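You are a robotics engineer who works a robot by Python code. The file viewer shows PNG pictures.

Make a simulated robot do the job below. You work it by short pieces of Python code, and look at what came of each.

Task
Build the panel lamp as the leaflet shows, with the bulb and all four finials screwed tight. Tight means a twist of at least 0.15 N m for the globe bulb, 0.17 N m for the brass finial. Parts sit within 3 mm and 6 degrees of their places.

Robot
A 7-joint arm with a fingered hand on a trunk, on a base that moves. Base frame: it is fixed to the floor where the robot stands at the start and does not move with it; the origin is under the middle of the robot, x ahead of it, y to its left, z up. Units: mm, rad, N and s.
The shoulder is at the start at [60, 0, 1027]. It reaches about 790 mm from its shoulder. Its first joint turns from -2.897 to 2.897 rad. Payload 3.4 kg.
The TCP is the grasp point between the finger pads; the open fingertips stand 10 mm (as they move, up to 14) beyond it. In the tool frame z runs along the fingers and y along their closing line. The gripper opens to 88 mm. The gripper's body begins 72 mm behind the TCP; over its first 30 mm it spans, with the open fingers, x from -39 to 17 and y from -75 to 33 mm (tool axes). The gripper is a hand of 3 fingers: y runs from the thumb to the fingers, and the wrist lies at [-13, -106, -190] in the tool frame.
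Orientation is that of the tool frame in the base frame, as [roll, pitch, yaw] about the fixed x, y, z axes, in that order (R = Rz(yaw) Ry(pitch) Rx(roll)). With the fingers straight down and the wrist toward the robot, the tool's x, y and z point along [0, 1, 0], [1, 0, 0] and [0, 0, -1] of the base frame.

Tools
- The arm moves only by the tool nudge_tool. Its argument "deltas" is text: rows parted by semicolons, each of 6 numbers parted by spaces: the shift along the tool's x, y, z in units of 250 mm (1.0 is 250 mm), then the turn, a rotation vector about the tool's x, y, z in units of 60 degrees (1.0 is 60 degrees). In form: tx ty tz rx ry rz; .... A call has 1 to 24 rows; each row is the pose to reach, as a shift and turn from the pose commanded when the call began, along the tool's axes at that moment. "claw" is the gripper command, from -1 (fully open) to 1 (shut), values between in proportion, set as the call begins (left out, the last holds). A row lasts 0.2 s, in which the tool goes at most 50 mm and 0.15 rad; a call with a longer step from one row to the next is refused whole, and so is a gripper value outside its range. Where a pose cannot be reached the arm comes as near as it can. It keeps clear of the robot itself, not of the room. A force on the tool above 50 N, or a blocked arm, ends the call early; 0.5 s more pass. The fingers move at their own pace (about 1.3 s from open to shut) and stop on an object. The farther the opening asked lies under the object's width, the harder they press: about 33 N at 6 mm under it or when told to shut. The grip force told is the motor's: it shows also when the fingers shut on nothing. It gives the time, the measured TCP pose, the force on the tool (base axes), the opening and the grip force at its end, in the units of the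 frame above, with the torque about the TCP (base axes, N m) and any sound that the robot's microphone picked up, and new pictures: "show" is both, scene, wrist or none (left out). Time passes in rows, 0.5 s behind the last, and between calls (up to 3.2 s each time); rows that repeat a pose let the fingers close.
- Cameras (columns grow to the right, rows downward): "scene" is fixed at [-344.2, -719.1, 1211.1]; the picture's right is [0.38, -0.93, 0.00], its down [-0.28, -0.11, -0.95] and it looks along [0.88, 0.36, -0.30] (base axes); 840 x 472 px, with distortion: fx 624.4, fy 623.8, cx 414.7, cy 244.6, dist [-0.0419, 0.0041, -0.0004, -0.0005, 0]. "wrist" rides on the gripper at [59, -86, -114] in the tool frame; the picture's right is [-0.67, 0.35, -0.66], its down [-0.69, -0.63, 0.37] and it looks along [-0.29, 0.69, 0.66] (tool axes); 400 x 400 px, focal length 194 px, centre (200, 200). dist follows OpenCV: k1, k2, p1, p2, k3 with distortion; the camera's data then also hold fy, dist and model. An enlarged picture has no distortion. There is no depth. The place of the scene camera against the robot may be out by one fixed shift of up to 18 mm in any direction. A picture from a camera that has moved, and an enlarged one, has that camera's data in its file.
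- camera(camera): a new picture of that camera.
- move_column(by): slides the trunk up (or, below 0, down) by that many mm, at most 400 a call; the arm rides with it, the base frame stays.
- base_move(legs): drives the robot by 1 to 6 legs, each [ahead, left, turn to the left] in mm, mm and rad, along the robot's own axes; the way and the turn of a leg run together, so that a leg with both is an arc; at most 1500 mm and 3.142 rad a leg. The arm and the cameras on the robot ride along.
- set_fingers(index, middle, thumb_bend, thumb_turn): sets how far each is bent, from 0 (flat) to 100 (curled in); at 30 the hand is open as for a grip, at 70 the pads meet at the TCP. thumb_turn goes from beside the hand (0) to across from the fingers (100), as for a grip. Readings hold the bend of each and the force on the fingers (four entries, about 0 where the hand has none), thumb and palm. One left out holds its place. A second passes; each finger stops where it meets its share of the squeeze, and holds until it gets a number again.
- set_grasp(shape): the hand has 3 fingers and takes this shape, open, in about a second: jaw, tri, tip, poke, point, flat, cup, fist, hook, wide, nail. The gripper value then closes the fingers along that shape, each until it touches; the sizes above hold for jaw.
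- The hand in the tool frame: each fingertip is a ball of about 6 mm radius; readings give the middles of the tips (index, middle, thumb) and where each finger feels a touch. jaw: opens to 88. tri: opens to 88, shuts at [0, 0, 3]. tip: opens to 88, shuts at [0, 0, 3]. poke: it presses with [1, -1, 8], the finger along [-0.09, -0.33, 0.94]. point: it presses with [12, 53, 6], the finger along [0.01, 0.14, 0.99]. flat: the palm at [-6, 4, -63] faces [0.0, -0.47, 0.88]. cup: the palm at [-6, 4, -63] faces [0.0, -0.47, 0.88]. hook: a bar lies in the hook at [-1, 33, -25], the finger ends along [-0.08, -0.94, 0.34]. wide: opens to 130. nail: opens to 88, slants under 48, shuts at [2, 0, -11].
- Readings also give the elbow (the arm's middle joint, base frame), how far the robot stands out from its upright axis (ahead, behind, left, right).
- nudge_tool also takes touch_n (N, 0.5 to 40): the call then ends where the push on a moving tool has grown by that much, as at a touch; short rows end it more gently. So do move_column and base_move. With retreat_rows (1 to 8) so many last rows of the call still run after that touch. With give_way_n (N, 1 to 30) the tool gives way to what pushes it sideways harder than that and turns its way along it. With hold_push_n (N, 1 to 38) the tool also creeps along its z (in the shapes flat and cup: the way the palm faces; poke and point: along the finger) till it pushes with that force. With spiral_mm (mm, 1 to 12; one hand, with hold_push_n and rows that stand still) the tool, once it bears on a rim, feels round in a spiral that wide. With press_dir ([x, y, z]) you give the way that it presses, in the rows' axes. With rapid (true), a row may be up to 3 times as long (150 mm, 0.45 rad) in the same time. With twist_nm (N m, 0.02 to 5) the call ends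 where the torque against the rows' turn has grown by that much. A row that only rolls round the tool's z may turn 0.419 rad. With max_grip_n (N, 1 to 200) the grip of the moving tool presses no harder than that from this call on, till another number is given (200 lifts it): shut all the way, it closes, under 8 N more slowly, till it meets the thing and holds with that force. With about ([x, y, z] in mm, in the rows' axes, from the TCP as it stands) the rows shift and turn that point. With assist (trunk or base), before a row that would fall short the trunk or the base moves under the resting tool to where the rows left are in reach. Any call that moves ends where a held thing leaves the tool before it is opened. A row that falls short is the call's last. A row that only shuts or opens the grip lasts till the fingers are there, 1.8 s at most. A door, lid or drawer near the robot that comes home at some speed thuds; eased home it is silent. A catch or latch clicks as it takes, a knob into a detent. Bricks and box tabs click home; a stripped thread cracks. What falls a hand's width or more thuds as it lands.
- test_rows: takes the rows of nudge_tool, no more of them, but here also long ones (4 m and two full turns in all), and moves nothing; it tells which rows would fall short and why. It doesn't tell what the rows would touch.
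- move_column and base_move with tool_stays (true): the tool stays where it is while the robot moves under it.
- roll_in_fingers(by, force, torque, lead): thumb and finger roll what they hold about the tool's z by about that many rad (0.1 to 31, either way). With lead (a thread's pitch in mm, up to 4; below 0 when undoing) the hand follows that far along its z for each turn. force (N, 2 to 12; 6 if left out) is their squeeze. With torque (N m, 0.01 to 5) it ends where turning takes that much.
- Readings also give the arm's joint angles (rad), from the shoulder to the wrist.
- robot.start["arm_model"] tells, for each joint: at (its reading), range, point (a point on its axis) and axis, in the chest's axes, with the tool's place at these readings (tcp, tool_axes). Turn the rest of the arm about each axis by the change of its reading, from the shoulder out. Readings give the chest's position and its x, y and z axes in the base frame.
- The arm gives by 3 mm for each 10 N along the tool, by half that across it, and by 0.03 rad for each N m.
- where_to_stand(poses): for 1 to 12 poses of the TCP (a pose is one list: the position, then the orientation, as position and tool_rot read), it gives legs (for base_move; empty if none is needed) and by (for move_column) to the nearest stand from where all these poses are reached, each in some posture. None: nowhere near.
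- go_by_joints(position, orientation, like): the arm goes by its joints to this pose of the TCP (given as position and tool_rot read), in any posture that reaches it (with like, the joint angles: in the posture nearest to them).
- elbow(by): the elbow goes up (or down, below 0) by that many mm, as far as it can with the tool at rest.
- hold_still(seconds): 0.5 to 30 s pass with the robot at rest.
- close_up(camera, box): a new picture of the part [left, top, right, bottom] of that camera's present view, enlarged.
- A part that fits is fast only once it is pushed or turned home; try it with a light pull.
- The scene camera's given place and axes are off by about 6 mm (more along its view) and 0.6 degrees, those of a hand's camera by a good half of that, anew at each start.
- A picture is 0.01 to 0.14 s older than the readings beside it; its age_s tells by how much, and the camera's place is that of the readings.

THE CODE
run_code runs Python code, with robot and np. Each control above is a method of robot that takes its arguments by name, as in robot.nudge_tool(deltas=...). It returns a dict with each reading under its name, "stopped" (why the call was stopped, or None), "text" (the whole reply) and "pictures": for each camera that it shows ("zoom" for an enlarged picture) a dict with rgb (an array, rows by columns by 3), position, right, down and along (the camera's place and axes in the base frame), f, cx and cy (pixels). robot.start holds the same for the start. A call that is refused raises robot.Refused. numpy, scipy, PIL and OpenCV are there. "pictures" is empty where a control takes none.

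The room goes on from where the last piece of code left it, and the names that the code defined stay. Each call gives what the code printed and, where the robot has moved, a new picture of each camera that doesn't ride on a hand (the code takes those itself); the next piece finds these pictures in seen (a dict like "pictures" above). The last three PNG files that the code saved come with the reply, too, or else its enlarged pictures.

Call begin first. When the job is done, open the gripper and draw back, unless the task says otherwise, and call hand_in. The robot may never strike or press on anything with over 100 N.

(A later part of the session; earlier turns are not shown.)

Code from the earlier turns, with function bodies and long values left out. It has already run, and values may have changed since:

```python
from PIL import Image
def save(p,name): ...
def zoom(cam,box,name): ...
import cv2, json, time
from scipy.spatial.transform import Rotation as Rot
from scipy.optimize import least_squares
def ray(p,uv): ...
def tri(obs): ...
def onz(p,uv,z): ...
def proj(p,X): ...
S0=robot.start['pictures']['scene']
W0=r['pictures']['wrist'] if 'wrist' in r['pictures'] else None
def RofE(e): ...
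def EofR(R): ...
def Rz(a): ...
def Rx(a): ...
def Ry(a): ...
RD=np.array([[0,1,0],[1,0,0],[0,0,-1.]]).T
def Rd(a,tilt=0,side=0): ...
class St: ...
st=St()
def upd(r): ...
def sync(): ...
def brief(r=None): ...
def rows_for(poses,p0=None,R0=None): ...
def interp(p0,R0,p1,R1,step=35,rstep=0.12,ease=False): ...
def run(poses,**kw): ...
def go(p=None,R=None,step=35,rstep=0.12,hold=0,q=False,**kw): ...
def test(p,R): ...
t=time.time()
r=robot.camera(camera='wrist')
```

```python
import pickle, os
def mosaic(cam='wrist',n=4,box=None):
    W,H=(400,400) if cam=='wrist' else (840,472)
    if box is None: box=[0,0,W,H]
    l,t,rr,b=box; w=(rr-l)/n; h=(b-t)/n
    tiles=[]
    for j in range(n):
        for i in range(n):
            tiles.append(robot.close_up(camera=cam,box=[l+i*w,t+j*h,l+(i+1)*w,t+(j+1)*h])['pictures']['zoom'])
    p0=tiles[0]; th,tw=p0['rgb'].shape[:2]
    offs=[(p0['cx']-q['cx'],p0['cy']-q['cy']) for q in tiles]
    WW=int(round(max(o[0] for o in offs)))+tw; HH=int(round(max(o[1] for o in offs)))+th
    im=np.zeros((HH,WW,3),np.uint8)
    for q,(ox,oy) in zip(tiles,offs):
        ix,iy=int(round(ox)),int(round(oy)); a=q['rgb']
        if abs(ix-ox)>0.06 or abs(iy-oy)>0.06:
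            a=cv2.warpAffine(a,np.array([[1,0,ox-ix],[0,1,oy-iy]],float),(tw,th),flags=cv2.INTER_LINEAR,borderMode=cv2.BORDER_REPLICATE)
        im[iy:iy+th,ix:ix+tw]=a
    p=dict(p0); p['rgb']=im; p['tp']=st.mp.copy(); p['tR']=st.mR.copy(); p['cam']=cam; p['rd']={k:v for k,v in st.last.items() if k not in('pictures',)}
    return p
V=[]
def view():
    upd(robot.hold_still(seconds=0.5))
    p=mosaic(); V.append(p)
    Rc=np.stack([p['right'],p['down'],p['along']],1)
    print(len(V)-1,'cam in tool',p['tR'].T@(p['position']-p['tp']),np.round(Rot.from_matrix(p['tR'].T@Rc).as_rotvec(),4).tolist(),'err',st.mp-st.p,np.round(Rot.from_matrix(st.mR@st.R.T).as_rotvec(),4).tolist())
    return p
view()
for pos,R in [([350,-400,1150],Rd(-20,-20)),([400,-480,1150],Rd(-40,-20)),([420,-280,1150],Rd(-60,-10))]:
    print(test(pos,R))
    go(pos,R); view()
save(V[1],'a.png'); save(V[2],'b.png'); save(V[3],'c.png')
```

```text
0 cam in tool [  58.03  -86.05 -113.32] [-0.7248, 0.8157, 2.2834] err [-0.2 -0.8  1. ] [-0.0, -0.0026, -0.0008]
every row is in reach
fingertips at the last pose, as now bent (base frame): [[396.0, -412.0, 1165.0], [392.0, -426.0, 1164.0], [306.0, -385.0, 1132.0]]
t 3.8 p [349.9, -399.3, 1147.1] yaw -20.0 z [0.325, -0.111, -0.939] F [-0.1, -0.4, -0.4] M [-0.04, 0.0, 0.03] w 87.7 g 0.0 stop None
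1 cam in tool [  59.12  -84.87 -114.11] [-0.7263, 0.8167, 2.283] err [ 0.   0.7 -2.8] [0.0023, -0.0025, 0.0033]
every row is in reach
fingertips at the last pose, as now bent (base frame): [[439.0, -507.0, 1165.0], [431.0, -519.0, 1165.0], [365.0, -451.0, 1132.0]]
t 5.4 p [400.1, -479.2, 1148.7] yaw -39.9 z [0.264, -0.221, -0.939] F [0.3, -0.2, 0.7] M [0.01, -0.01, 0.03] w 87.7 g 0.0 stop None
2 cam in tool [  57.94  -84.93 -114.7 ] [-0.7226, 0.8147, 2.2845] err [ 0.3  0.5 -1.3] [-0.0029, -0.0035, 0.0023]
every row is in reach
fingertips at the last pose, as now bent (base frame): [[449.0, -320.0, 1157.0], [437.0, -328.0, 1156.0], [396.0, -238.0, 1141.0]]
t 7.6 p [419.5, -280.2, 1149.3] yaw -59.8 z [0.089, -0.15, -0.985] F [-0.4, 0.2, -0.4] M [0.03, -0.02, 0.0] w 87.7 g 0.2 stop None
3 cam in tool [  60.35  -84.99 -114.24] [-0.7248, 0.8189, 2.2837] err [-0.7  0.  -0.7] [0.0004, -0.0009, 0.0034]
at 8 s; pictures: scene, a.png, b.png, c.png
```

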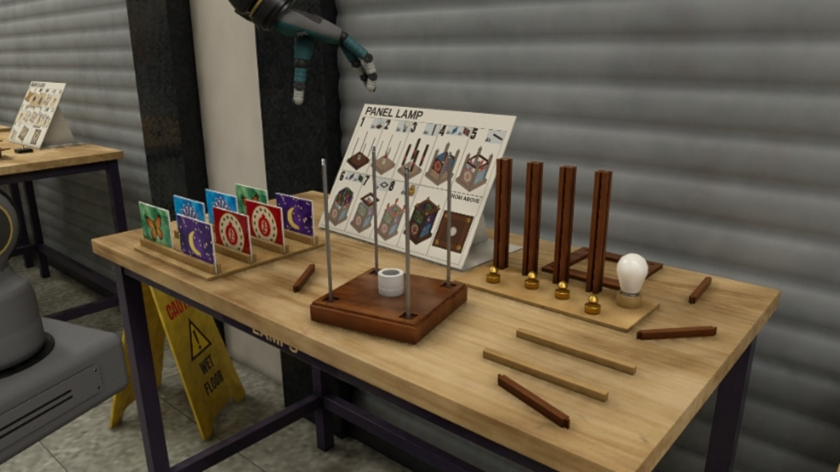

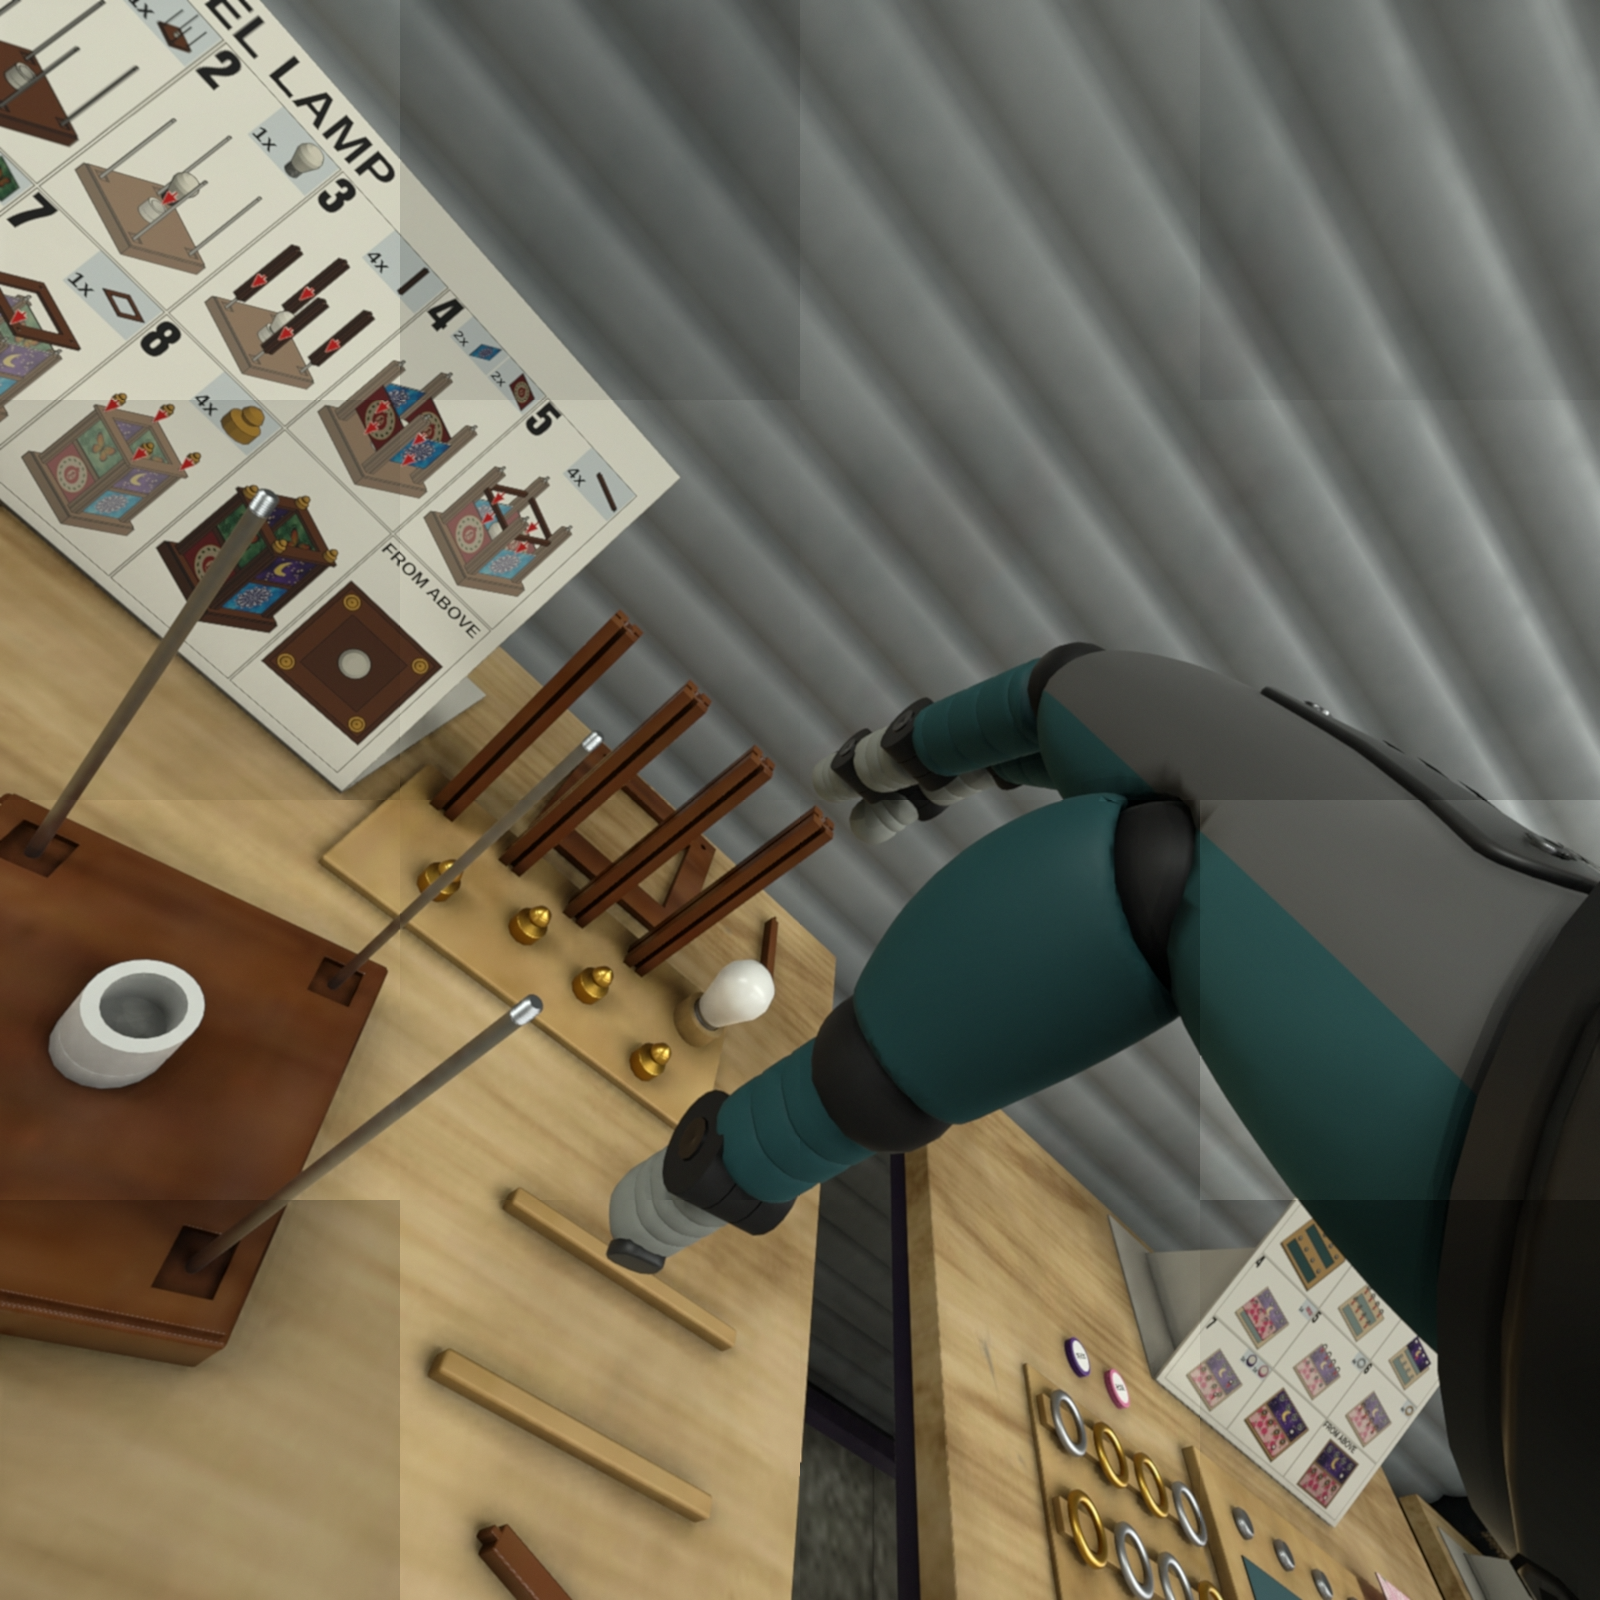

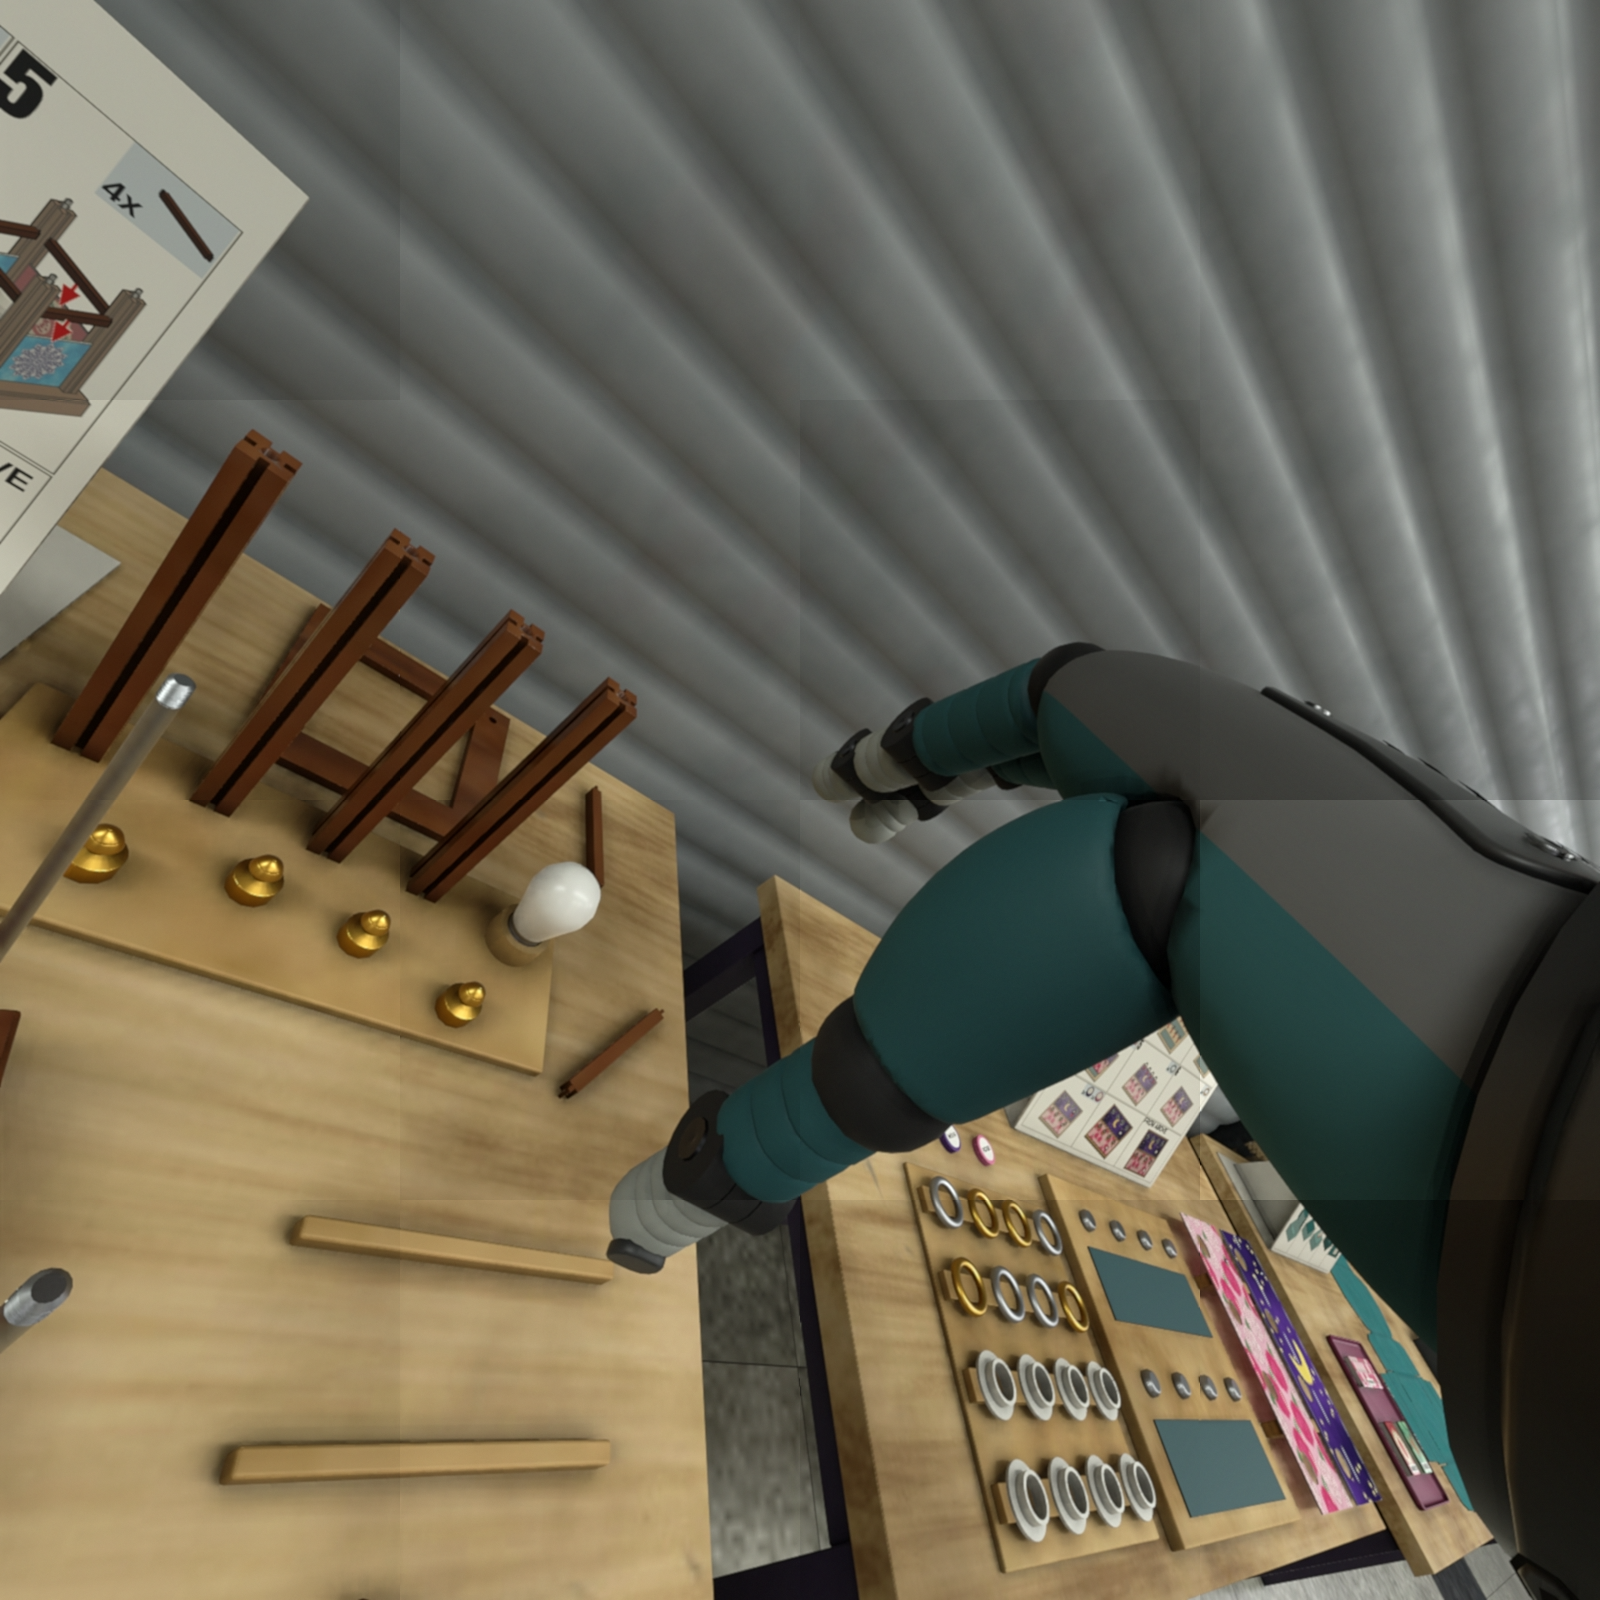

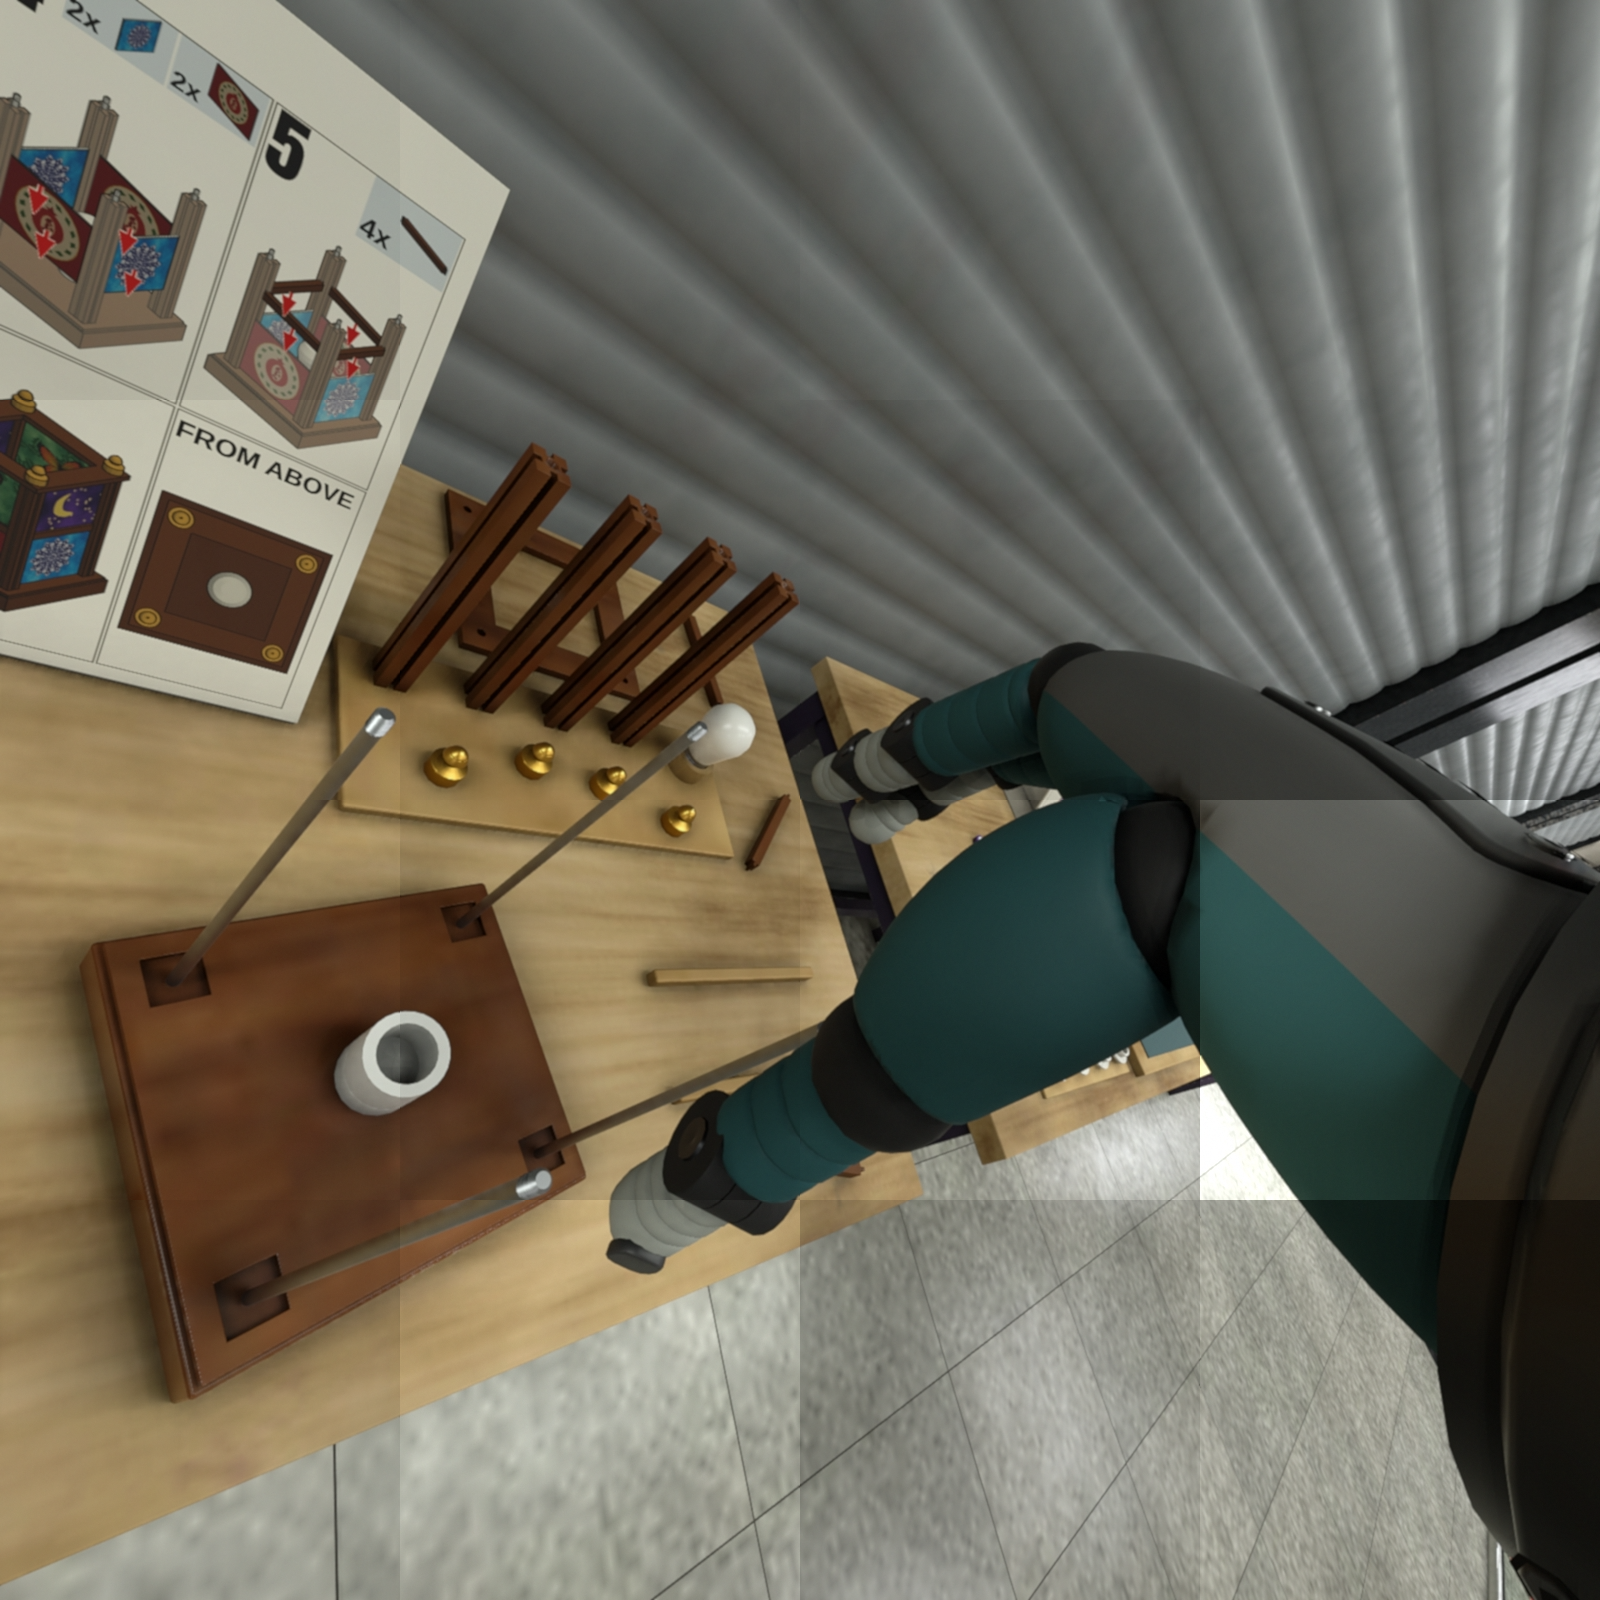

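```python
for pos,R in [([480,-330,1150],Rd(-20,25)),([560,-480,1150],Rd(-30,25)),([620,-600,1130],Rd(-30,20)),([380,-620,1130],Rd(-10,20)),([400,-450,1140],Rd(20,15)),([500,-100,1130],Rd(10,20)),([520,80,1100],Rd(0,15)),([560,-150,1150],Rd(-80,15)),([560,-330,1150],Rd(-120,20))]:
    t=test(pos,R).split('\n')[0]; print(t)
    if 'every row' in t:
        go(pos,R); view()
def small(p,name,s=0.5):
    im=p['rgb'] if isinstance(p,dict) else p
    Image.fromarray(cv2.resize(im,None,fx=s,fy=s,interpolation=cv2.INTER_AREA)).save(name)
def sheet(ims,name,cols=3,size=500):
    ims=[(p['rgb'] if isinstance(p,dict) else p) for p in ims]
    ims=[cv2.resize(a,(size,int(size*a.shape[0]/a.shape[1])),interpolation=cv2.INTER_AREA if a.shape[1]>size else cv2.INTER_CUBIC) for a in ims]
    h=max(a.shape[0] for a in ims); rows=(len(ims)+cols-1)//cols
    out=np.zeros((rows*h,cols*size,3),np.uint8)
    for i,a in enumerate(ims): out[(i//cols)*h:(i//cols)*h+a.shape[0],(i%cols)*size:(i%cols+1)*size]=a
    Image.fromarray(out).save(name)
sheet(V[4:],'a.png',3,450)
```

```text
would fall short: row 1 (row 1: the arm is stretched; short by 20.0 mm and 0.244 rad; no clear posture reaches the last pose from here; it does with the base 200.0 mm ahead and 0.0 to the left; it does with the tool turned by [-0.175, -0.489, 0.0] rad about the base axes; with assist the robot looks for a place from which the rows are in reach)
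would fall short: row 1 (row 1: the arm is stretched; short by 136.0 mm and 0.454 rad; no clear posture reaches the last pose from here; it does with the base 212.0 mm ahead and -212.0 to the left; with assist the robot looks for a place from which the rows are in reach)
would fall short: row 1 (row 1: the arm is stretched; short by 241.0 mm and 0.454 rad; no clear posture reaches the last pose from here; it does with the base 318.0 mm ahead and -318.0 to the left; with assist the robot looks for a place from which the rows are in reach)
would fall short: row 1 (row 1: the arm is stretched; short by 170.0 mm and 0.506 rad; no clear posture reaches the last pose from here; it does with the base 212.0 mm ahead and -212.0 to the left; with assist the robot looks for a place from which the rows are in reach)
would fall short: row 1 (row 1: the arm is stretched; short by 51.0 mm and 0.436 rad; no clear posture reaches the last pose from here; it does with the base 0.0 mm ahead and -200.0 to the left; with assist the robot looks for a place from which the rows are in reach)
every row is in reach
t 10.8 p [500.6, -99.2, 1127.9] yaw 10.4 z [-0.339, -0.059, -0.939] F [0.2, 0.5, 0.1] M [-0.04, 0.0, -0.01] w 87.7 g 0.1 stop None
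4 cam in tool [  58.73  -86.17 -114.54] [-0.727, 0.8138, 2.282] err [ 0.7  0.7 -2.2] [0.0029, 0.001, 0.0037]
every row is in reach
t 13.6 p [517.8, 77.9, 1099.5] yaw 0.0 z [-0.262, 0.002, -0.965] F [-0.1, 0.0, -0.3] M [-0.02, 0.03, 0.0] w 87.7 g 0.1 stop None
5 cam in tool [  60.26  -85.12 -113.82] [-0.7253, 0.8177, 2.2832] err [-2.2 -2.1 -0.5] [0.003, 0.0048, 0.0012]
would fall short: row 1 (row 1: the arm is stretched; short by 29.0 mm and 0.175 rad; the last pose is in reach with the trunk moved by 50.0 mm; with assist the robot looks for a place from which the rows are in reach)
would fall short: row 1 (row 1: the arm is stretched; short by 155.0 mm and 0.785 rad; no clear posture reaches the last pose from here; it does with the base 141.0 mm ahead and -141.0 to the left; with assist the robot looks for a place from which the rows are in reach)
at 14 s; pictures: scene, a.png
```

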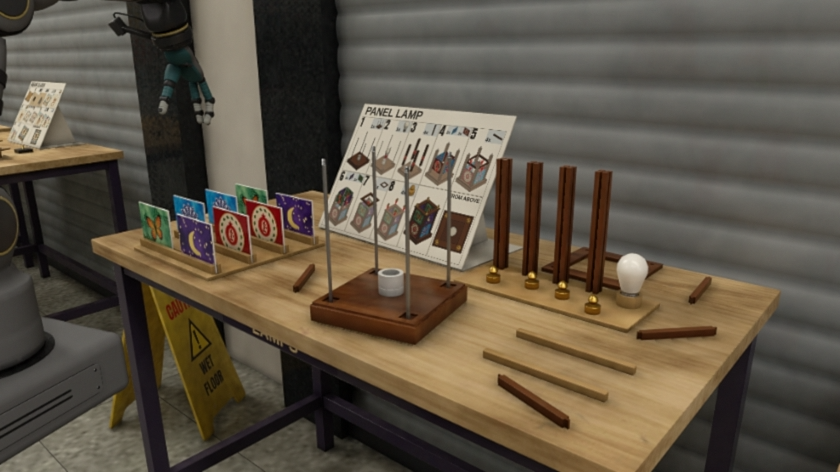

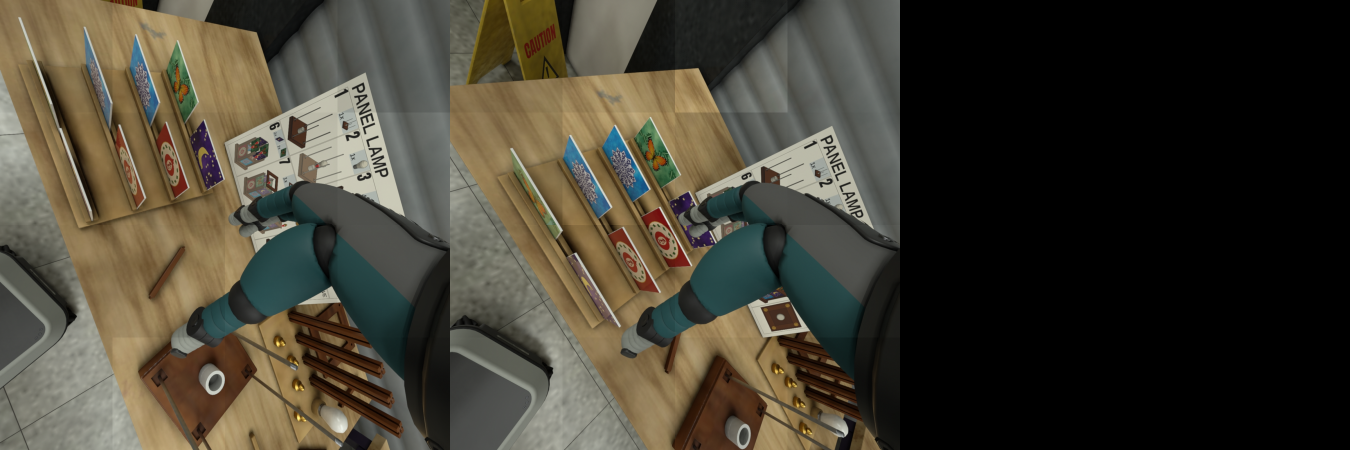

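```python
from scipy.sparse import lil_matrix
import scipy.sparse as sp
sift=cv2.SIFT_create(nfeatures=6000,contrastThreshold=0.015)
hm=np.full((1600,1600),255,np.uint8)
cv2.fillPoly(hm,[np.array([[590,1290],[590,1150],[800,1000],[830,900],[790,760],[1060,620],[1300,660],[1600,830],[1600,1600],[1480,1600],[1400,1360],[1170,1060],[950,1170],[800,1260]])],0)
def feats(p):
    if 'kp' not in p:
        g=cv2.cvtColor(p['rgb'],cv2.COLOR_RGB2GRAY)
        m=None
        if p['cam']=='wrist':
            m=cv2.resize(hm,(g.shape[1],g.shape[0]),interpolation=cv2.INTER_NEAREST).copy()
            for k in range(400,g.shape[0],400): m[k-6:k+6,:]=0; m[:,k-6:k+6]=0
        k,d=sift.detectAndCompute(g,m)
        p['kp']=np.array([q.pt for q in k])+0.25; d=np.sqrt(d/(d.sum(1,keepdims=True)+1e-9)); p['de']=d.astype(np.float32)
    return p['kp'],p['de']
def Rc(p): 
    M=np.stack([p['right'],p['down'],p['along']],1); return Rot.from_matrix(M).as_matrix()
def nrm(p,kp): return np.c_[(kp[:,0]-p['cx'])/p['f'],(kp[:,1]-p['cy'])/p['f']]
def match(a,b,tol=0.03):
    ka,da=feats(a); kb,db=feats(b)
    ms=cv2.BFMatcher().knnMatch(da,db,k=2)
    ij=np.array([(m.queryIdx,m.trainIdx) for m,n in ms if m.distance<0.8*n.distance])
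    if len(ij)<8: return np.zeros((0,2),int)
    xa=nrm(a,ka[ij[:,0]]); xb=nrm(b,kb[ij[:,1]])
    ra=np.c_[xa,np.ones(len(xa))]@Rc(a).T; rb=np.c_[xb,np.ones(len(xb))]@Rc(b).T
    ra/=np.linalg.norm(ra,axis=1)[:,None]; rb/=np.linalg.norm(rb,axis=1)[:,None]
    t=b['position']-a['position']; n=np.cross(t,ra); n/=np.linalg.norm(n,axis=1)[:,None]
    ok=np.abs((n*rb).sum(1))<tol
    ij=ij[ok]; xa=xa[ok]; xb=xb[ok]
    if len(ij)<15: return np.zeros((0,2),int)
    E,m=cv2.findEssentialMat(xa,xb,np.eye(3),cv2.RANSAC,0.999,0.0012)
    m=m.ravel()>0
    return ij[m] if m.sum()>=12 else np.zeros((0,2),int)
SM=mosaic('scene',3); print(SM['rgb'].shape,SM['f'],SM['cx'],SM['cy'])
allv=V+[SM]; M={}
for i in range(len(allv)):
    for j in range(i+1,len(allv)):
        M[i,j]=match(allv[i],allv[j],0.06 if j==len(V) else 0.03)
print({k:len(v) for k,v in M.items()})
```

```text
Traceback (most recent call last):
  File "code10", line 35, in <module>
    SM=mosaic('scene',3); print(SM['rgb'].shape,SM['f'],SM['cx'],SM['cy'])
  File "code8", line 19, in mosaic
    im[iy:iy+th,ix:ix+tw]=a
    ~~^^^^^^^^^^^^^^^^^^^
ValueError: could not broadcast input array from shape (475,840,3) into shape (0,840,3)
at 14 s; pictures: 150_zoom.png, 151_zoom.png, 152_zoom.png
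```

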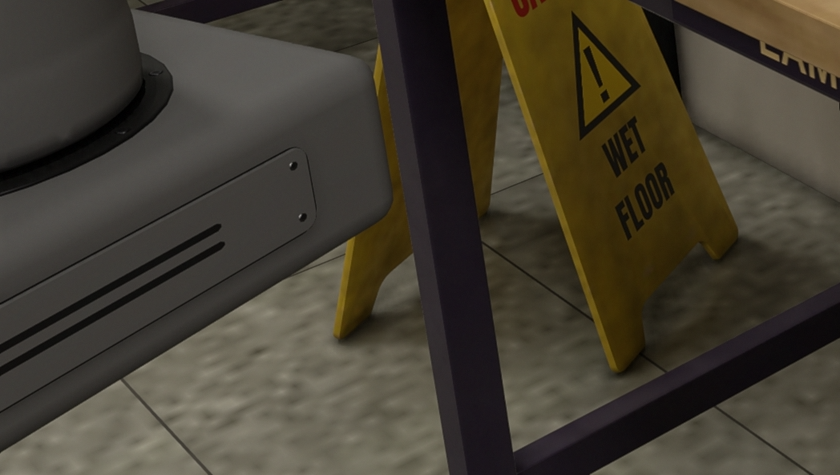

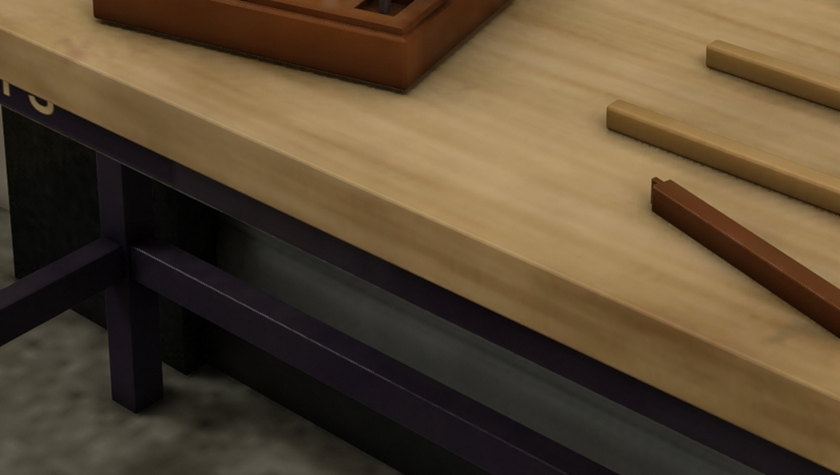

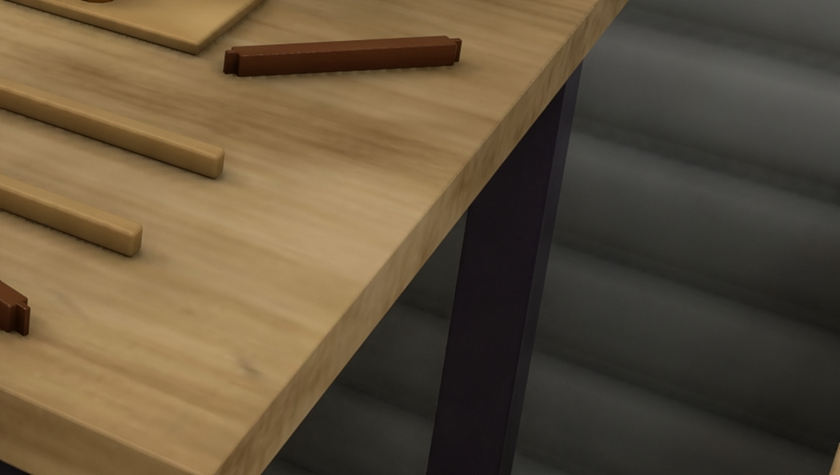

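```python
def mosaic2(cam,box,nx,ny,f=None):
    l,t,rr,b=box; w=(rr-l)/nx; h=(b-t)/ny; tiles=[]
    pad=1.0 if nx*ny>1 else 0
    W,H=(400,400) if cam=='wrist' else (840,472)
    for j in range(ny):
        for i in range(nx):
            tiles.append(robot.close_up(camera=cam,box=[max(0,l+i*w-pad),max(0,t+j*h-pad),min(W,l+(i+1)*w+pad),min(H,t+(j+1)*h+pad)])['pictures']['zoom'])
    f=f or float(np.mean([q['f'] for q in tiles]))
    x0=min(-q['cx']/q['f'] for q in tiles); y0=min(-q['cy']/q['f'] for q in tiles)
    x1=max((q['rgb'].shape[1]-q['cx'])/q['f'] for q in tiles); y1=max((q['rgb'].shape[0]-q['cy'])/q['f'] for q in tiles)
    WW=int((x1-x0)*f); HH=int((y1-y0)*f); cx=-x0*f; cy=-y0*f
    im=np.zeros((HH,WW,3),np.uint8)
    for q in tiles:
        s=f/q['f']
        A=np.array([[s,0,cx-0.5-s*(q['cx']-0.5)],[0,s,cy-0.5-s*(q['cy']-0.5)]])
        a=cv2.warpAffine(q['rgb'],A,(WW,HH),flags=cv2.INTER_LINEAR,borderMode=cv2.BORDER_REPLICATE)
        m=cv2.warpAffine(np.full(q['rgb'].shape[:2],255,np.uint8),A,(WW,HH),flags=cv2.INTER_NEAREST)>0
        im[m]=a[m]
    p=dict(tiles[0]); p.update(rgb=im,f=f,cx=cx,cy=cy,cam=cam,tp=st.mp.copy(),tR=st.mR.copy())
    return p
SM=mosaic2('scene',[90,90,790,460],4,4); print(SM['rgb'].shape,SM['f'],SM['cx'],SM['cy'])
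allv=V+[SM]; M={}
for i in range(len(allv)):
    for j in range(i+1,len(allv)):
        M[i,j]=match(allv[i],allv[j],0.06 if j==len(V) else 0.03)
print({k:len(v) for k,v in M.items()})
Image.fromarray(np.zeros((8,8,3),np.uint8)).save('a.png')
```

```text
(1800, 3338, 3) 2913.36875 1543.9865287015868 754.2972108303376
{(0, 1): 387, (0, 2): 44, (0, 3): 130, (0, 4): 391, (0, 5): 162, (0, 6): 181, (1, 2): 200, (1, 3): 272, (1, 4): 106, (1, 5): 58, (1, 6): 167, (2, 3): 118, (2, 4): 13, (2, 5): 0, (2, 6): 15, (3, 4): 48, (3, 5): 19, (3, 6): 67, (4, 5): 280, (4, 6): 110, (5, 6): 72}
at 14 s; pictures: a.png
```

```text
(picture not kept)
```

```python
def tracks(allv,M):
    par={}
    def find(a):
        while par.setdefault(a,a)!=a: par[a]=par[par[a]]; a=par[a]
        return a
    for (i,j),ij in M.items():
        for a,b in ij: par[find((i,int(a)))]=find((j,int(b)))
    G={}
    for a in list(par): G.setdefault(find(a),[]).append(a)
    T=[g for g in G.values() if len(set(v for v,_ in g))==len(g)]
    ti=np.array([k for k,g in enumerate(T) for _ in g]); vi=np.array([v for g in T for v,_ in g])
    xy=np.array([nrm(allv[v],allv[v]['kp'][[a]])[0] for g in T for v,a in g])
    return ti,vi,xy
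def tri_all(C,Rm,ti,vi,xy):
    d=np.einsum('nij,nj->ni',Rm[vi],np.c_[xy,np.ones(len(xy))]); d/=np.linalg.norm(d,axis=1)[:,None]
    n=ti.max()+1; w=np.ones(len(ti))
    for it in range(2):
        Mx=(np.eye(3)-d[:,:,None]*d[:,None,:])*w[:,None,None]
        A=np.zeros((n,3,3)); b=np.zeros((n,3)); np.add.at(A,ti,Mx); np.add.at(b,ti,np.einsum('nij,nj->ni',Mx,C[vi]))
        X=np.linalg.solve(A+1e-12*np.eye(3),b[...,None])[...,0]
        w=(500/np.linalg.norm(X[ti]-C[vi],axis=1))**2
    c=np.einsum('nji,nj->ni',Rm[vi],X[ti]-C[vi]); 
    return X,(c[:,:2]/c[:,2:]-xy)
def poses(x,allv,src='cam'):
    C=[];Rm=[]
    he=x[:6]
    for k,p in enumerate(allv):
        e=x[6+6*k:12+6*k]
        R=Rc(p); c=np.array(p['position'],float)
        if p['cam']=='wrist':
            if src=='tool':
                R=p['tR']@CAM_R0; c=p['tp']+p['tR']@CAM_P0
            c=c+R@he[:3]; R=R@Rot.from_rotvec(he[3:]/1000).as_matrix()
        C.append(c+e[:3]); Rm.append(Rot.from_rotvec(e[3:]/1000).as_matrix()@R)
    return np.array(C),np.array(Rm)
CAM_P0=np.mean([p['tR'].T@(p['position']-p['tp']) for p in V],0); CAM_R0=Rot.from_matrix([p['tR'].T@Rc(p) for p in V]).mean().as_matrix()
def ba(allv,M,src='cam',sp_=0.7,sr=2.0):
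    ti,vi,xy=tracks(allv,M)
    sig=np.r_[[4]*3,[7]*3,np.concatenate([[sp_]*3+[sr]*3 if p['cam']=='wrist' else [20]*3+[15]*3 for p in allv])]
    x=np.zeros(len(sig))
    for rnd,thr in enumerate([6,2.5,1.5,None]):
        def res(x):
            C,Rm=poses(x,allv,src); X,e=tri_all(C,Rm,ti,vi,xy); e=e.ravel()*777/0.5
            s=3.0 if rnd else 10
            e=np.sign(e)*np.sqrt(2*s*s*(np.sqrt(1+(e/s)**2)-1))
            return np.r_[e,x/sig]
        o=least_squares(res,x,x_scale=sig,max_nfev=15); x=o.x
        C,Rm=poses(x,allv,src); X,e=tri_all(C,Rm,ti,vi,xy); en=np.linalg.norm(e,axis=1)*777
        if thr is None: break
        bad=np.unique(ti[en>thr]); keep=~np.isin(ti,bad)
        ti=np.unique(ti[keep],return_inverse=True)[1]; vi=vi[keep]; xy=xy[keep]
    cov=np.linalg.inv(o.jac.T@o.jac)
    print('n',len(ti),'rms',np.sqrt(np.mean(en**2)),'prior cost',np.sum((x/sig)**2)); print('he',x[:6],'sd',np.sqrt(np.diag(cov))[:6]); print(x[6:].reshape(-1,6))
    return x,C,Rm,X
x,C,Rm,X=ba(allv,M,'cam')
x2,_,_,_=ba(allv,M,'tool')
```

```text
n 3771 rms 0.30171732977458 prior cost 19.164244681466606
he [-0.45 -4.    0.94 -1.95  3.49 -0.54] sd [0.98 1.38 1.4  1.53 1.91 1.65]
[[ 0.01 -0.15 -0.32  0.73 -0.19  0.87]
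 [-0.19  0.46 -0.61  0.35 -1.8   0.16]
 [ 0.28 -0.19 -0.1  -0.66 -1.64  0.66]
 [-0.05  0.04  1.66  0.56  3.92  1.66]
 [-0.11 -0.26 -0.26  0.57  0.96 -2.04]
 [ 0.05  0.09 -0.37 -1.73  0.06 -1.4 ]
 [ 2.95  5.68 -1.13  5.23  2.67  7.09]]
n 3747 rms 0.2978913951234245 prior cost 12.653170641983762
he [-1.79 -0.52  2.61 -1.52 -0.13  0.41] sd [0.98 1.42 1.41 1.55 1.92 1.68]
[[ 0.28 -0.45 -0.68  1.13  0.7   0.74]
 [ 0.39  0.89  0.14  0.2  -0.73 -0.85]
 [-0.81 -0.52  0.12  1.47 -0.34  0.89]
 [ 0.34  0.06  0.3  -2.01  0.96  0.22]
 [-0.44 -0.41  0.09 -0.73  1.36  0.26]
 [ 0.23  0.43  0.02 -0.74 -0.91 -0.69]
 [ 4.99  6.18 -4.    8.6   5.02  8.  ]]
at 14 s; pictures: none, as the robot has not moved
```

```python
def avgpose(p):
    R=Rot.from_matrix([Rc(p),p['tR']@CAM_R0]).mean().as_matrix(); c=(np.array(p['position'])+p['tp']+p['tR']@CAM_P0)/2
    return c,R
def poses(x,allv,src='avg'):
    C=[];Rm=[]; he=x[:6]
    for k,p in enumerate(allv):
        e=x[6+6*k:12+6*k]
        if 'c0' not in p:
            p['c0'],p['R0']=avgpose(p) if p['cam']=='wrist' else (np.array(p['position'],float),Rc(p))
        c,R=p['c0'],p['R0']
        if p['cam']=='wrist':
            c=c+R@he[:3]; R=R@Rot.from_rotvec(he[3:]/1000).as_matrix()
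        C.append(c+e[:3]); Rm.append(Rot.from_rotvec(e[3:]/1000).as_matrix()@R)
    return np.array(C),np.array(Rm)
x,C,Rm,X=ba(allv,M,'avg',0.5,1.4)
def withpose(p,c,R):
    q=dict(p); q.update(position=np.array(c),right=R[:,0],down=R[:,1],along=R[:,2]); return q
VB=[withpose(p,c,R) for p,c,R in zip(allv,C,Rm)]
SC,SR=C[-1],Rm[-1]; S1=withpose(S0,SC,SR)
h,e=np.histogram(X[:,2],bins=np.arange(780,880,2)); print([(int(a),int(b)) for a,b in zip(e,h) if b>2])
print('socket',tri([(VB[1],(143,1005)),(VB[3],(406,1052)),(S1,(391,272))]))
print('rod A',tri([(VB[3],(540,1181)),(S1,(323.5,159))]))
print('rod B',tri([(VB[1],(531,1003)),(VB[2],(52,1286)),(S1,(406.5,168))]))
print('rod C',tri([(VB[1],(596,737)),(VB[2],(182,683)),(VB[3],(700,728)),(S1,(449,152))]))
print('rod D',tri([(VB[1],(266,495)),(VB[3],(384,715)),(S1,(372,146.5))]))
print('post1',tri([(VB[1],(626,622)),(VB[2],(270,455)),(VB[3],(552,460))]))
print('post4',tri([(VB[1],(822,820)),(VB[2],(620,693)),(VB[3],(785,585))]))
print('table corner',tri([(VB[1],(835,960)),(VB[2],(674,814)),(S1,(780,290))]))
```

```text
n 3774 rms 0.30329528178808013 prior cost 34.11900775941834
he [-1.04 -3.6   1.1  -2.38  2.03 -0.88] sd [0.74 1.06 1.08 1.13 1.42 1.23]
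[[ 0.12 -0.4  -0.54  1.16  0.1   0.68]
 [ 0.01  0.76 -0.53  0.05 -2.05 -0.39]
 [-0.09 -0.28  0.07  0.15 -0.93  0.79]
 [ 0.08  0.06  1.52 -0.22  3.41  1.74]
 [-0.22 -0.45 -0.09  0.01  1.35 -1.37]
 [ 0.09  0.3  -0.43 -1.19 -0.39 -1.4 ]
 [ 4.1   6.44 -1.41  6.24  3.96  7.57]]
[(812, 6), (814, 5), (816, 6), (818, 10), (820, 40), (822, 20), (824, 14), (826, 13), (828, 16), (830, 16), (832, 18), (834, 20), (836, 11), (838, 13), (840, 9), (844, 5), (846, 12), (848, 7), (850, 9), (852, 10), (854, 10), (856, 14), (858, 12), (860, 8), (862, 4), (864, 10), (866, 8), (868, 6), (870, 7), (872, 15), (874, 8), (876, 14)]
socket (array([ 457.65, -340.8 ,  887.4 ]), [1.02, 0.54, 0.5])
rod A (array([ 399.56, -269.93, 1063.74]), [0.52, 0.52])
rod B (array([ 387.62, -399.22, 1061.33]), [0.69, 1.09, 0.51])
rod C (array([ 516.05, -411.22, 1062.54]), [1.41, 0.61, 0.65, 0.72])
rod D (array([ 527.96, -281.42, 1063.01]), [1.08, 1.67, 1.01])
post1 (array([ 693.28, -448.13, 1027.96]), [1.19, 1.33, 1.27])
post4 (array([ 636.68, -618.51, 1027.53]), [0.93, 0.57, 0.69])
table corner (array([ 770.77, -907.2 ,  823.16]), [1.78, 1.4, 0.55])
at 14 s; pictures: none, as the robot has not moved
```

```python
AM=robot.start['arm_model']; q0=np.array(AM['at']); AX=np.array(AM['axis']); AX/=np.linalg.norm(AX,axis=1)[:,None]; PT=np.array(AM['point']); QR=np.array(AM['range'])
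T0p=np.array(AM['tcp']); T0R=Rot.from_matrix(np.array(AM['tool_axes']).T).as_matrix()
def fk(q):
    R=np.eye(3); t=np.zeros(3); pts=[]; axs=[]
    for i in range(7):
        pts.append(R@PT[i]+t); axs.append(R@AX[i])
        Ri=Rot.from_rotvec(AX[i]*(q[i]-q0[i])).as_matrix()
        t=t+R@(PT[i]-Ri@PT[i]); R=R@Ri
    return R@T0p+t,R@T0R,np.array(pts),np.array(axs)
def chest(r=None):
    r=r or st.last
    return np.array(r['chest position']),Rot.from_matrix(np.array(r['chest axes']).T).as_matrix()
def ik(p,R,cp=None,cR=None,q=None,iters=150):
    if cp is None: cp,cR=chest()
    q=np.array(st.last['joint angles'] if q is None else q,float)
    p=cR.T@(np.array(p)-cp); R=cR.T@R
    for it in range(iters):
        a,B,pts,axs=fk(q); e=np.r_[p-a,200*Rot.from_matrix(R@B.T).as_rotvec()]
        if np.linalg.norm(e)<0.3: break
        J=np.vstack([np.cross(axs,a-pts).T,200*axs.T])
        ec=e*min(1,40/np.linalg.norm(e))
        act=np.ones(7)
        for k in range(3):
            Jm=J*act; dq=Jm.T@np.linalg.solve(Jm@Jm.T+100*np.eye(6),ec)
            hit=((q+dq)<QR[:,0])|((q+dq)>QR[:,1])
            if not hit.any(): break
            act[hit]=0
        q=np.clip(q+dq,QR[:,0],QR[:,1])
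    return q,np.linalg.norm(e)
for p in V:
    r=p['rd']; cp,cR=chest(r); a,B,pts,_=fk(r['joint angles'])
    print(cR@a+cp-p['tp'],np.round(Rot.from_matrix(cR@B@p['tR'].T).as_rotvec()*1000,1),r['joint angles'],r['chest position'])
TA=np.radians(-19.0); TN=np.array([np.cos(TA),np.sin(TA)]); TT=np.array([-np.sin(TA),np.cos(TA)])
def nt(X): return np.array([TN@X[:2],TT@X[:2]])
for nm,uv in dict(a=(92,240),b=(560,465),c=(780,290),d=(700,400),rail1=(304,278),rail2=(534,401),rail3=(677,333),rail4=(700,290),frame=(602,264),bulb=(630,305)).items():
    X_=onz(S1,uv,821 if len(nm)==1 else 827); print(nm,X_,nt(X_))
```

```text
[-1.68 -1.19  0.32] [-0.6  0.7 -0.9] [0.826, -0.03, -0.456, 1.541, 0.609, 1.443, -1.304] [-2.3, -0.5, 1027.6]
[-1.2  -0.53  1.25] [ 0.6  1.6 -3.1] [0.819, 0.136, -0.442, 1.529, 0.983, 0.984, -1.246] [-2.2, -0.6, 1027.6]
[-1.74 -1.28  1.21] [ 3.   1.8 -0.3] [0.728, 0.398, -0.501, 1.211, 0.82, 0.747, -0.78] [-2.0, -0.7, 1027.6]
[-0.01 -0.67  2.15] [-0.2 -0.1 -0.2] [0.002, -0.082, -0.504, 1.656, -0.548, 0.88, 0.73] [-2.0, -0.3, 1027.6]
[ 0.25 -1.87  0.39] [-1.8  4.1 -0.8] [0.037, 0.387, -0.377, 1.035, 0.293, 1.492, -0.534] [-0.3, -0.2, 1027.2]
[1.93 0.42 0.72] [-1.2 -0.1  1.1] [-0.379, 0.278, -0.284, 1.276, 0.038, 1.22, 0.112] [-0.3, 0.1, 1027.2]
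a [568.55 419.92 821.  ] [400.86 582.15]
b [ 184.6  -645.63  821.  ] [ 384.74 -550.35]
c [ 778.63 -908.63  821.  ] [1032.03 -605.63]
d [ 361.15 -775.39  821.  ] [ 593.91 -615.57]
rail1 [ 525.21 -142.53  827.  ] [543.    36.23]
rail2 [ 280.45 -598.79  827.  ] [ 460.12 -474.86]
rail3 [ 527.23 -747.71  827.  ] [ 741.93 -535.32]
rail4 [ 713.93 -781.38  827.  ] [ 929.43 -506.38]
frame [ 788.17 -615.36  827.  ] [ 945.57 -325.23]
bulb [ 607.22 -678.36  827.  ] [ 794.99 -443.71]
at 14 s; pictures: none, as the robot has not moved
```

```python
TA=np.radians(-19.8); TN=np.array([np.cos(TA),np.sin(TA)]); TT=np.array([-np.sin(TA),np.cos(TA)])
def xy(n,t): return n*TN+t*TT
def drive(n,t,head=-19.8,**kw):
    cp,cR=chest(); h=np.arctan2(cR[1,0],cR[0,0]); d=xy(n,t)-cp[:2]
    a=np.cos(h)*d[0]+np.sin(h)*d[1]; l=-np.sin(h)*d[0]+np.cos(h)*d[1]; dh=np.radians(head)-h
    legs=[[float(a),float(l),0.0]]
    if abs(dh)>0.02: legs.append([0,0,float(dh)])
    r=upd(robot.base_move(legs=legs,**kw)); sync(); brief(r); cp,cR=chest(); print('base',nt(cp),np.degrees(np.arctan2(cR[1,0],cR[0,0])),cp[2],r['robot x, y, heading'])
    return r
def column(by,**kw):
    r=upd(robot.move_column(by=by,**kw)); sync(); brief(r); return r
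go([430,0,1130],Rd(0))
column(70)
# turn first (clear of the table), then slide
r=upd(robot.base_move(legs=[[0,0,float(TA)]])); sync(); brief()
drive(150,-230)
```

```text
t 16.0 p [430.5, 0.3, 1129.9] yaw -0.0 z [-0.003, -0.002, -1.0] F [-0.2, -0.7, -0.1] M [-0.04, 0.0, 0.01] w 87.7 g 0.0 stop None
t 17.5 p [431.3, -0.4, 1199.1] yaw -0.0 z [-0.003, -0.002, -1.0] F [0.3, -0.8, -0.1] M [0.0, 0.03, 0.0] w 87.7 g 0.0 stop None
t 18.9 p [403.9, -144.6, 1200.5] yaw -19.6 z [-0.003, -0.002, -1.0] F [0.9, 0.4, 0.0] M [0.03, -0.03, 0.0] w 87.7 g 0.0 stop None
t 21.0 p [470.4, -412.4, 1199.6] yaw -19.7 z [-0.003, -0.002, -1.0] F [0.1, 0.0, 0.3] M [-0.01, 0.03, -0.01] w 87.7 g 0.0 stop None
base [ 151.02 -228.77] -19.68156768832666 1096.8 [63.6, -271.6, -0.344]
at 21 s; pictures: scene
```

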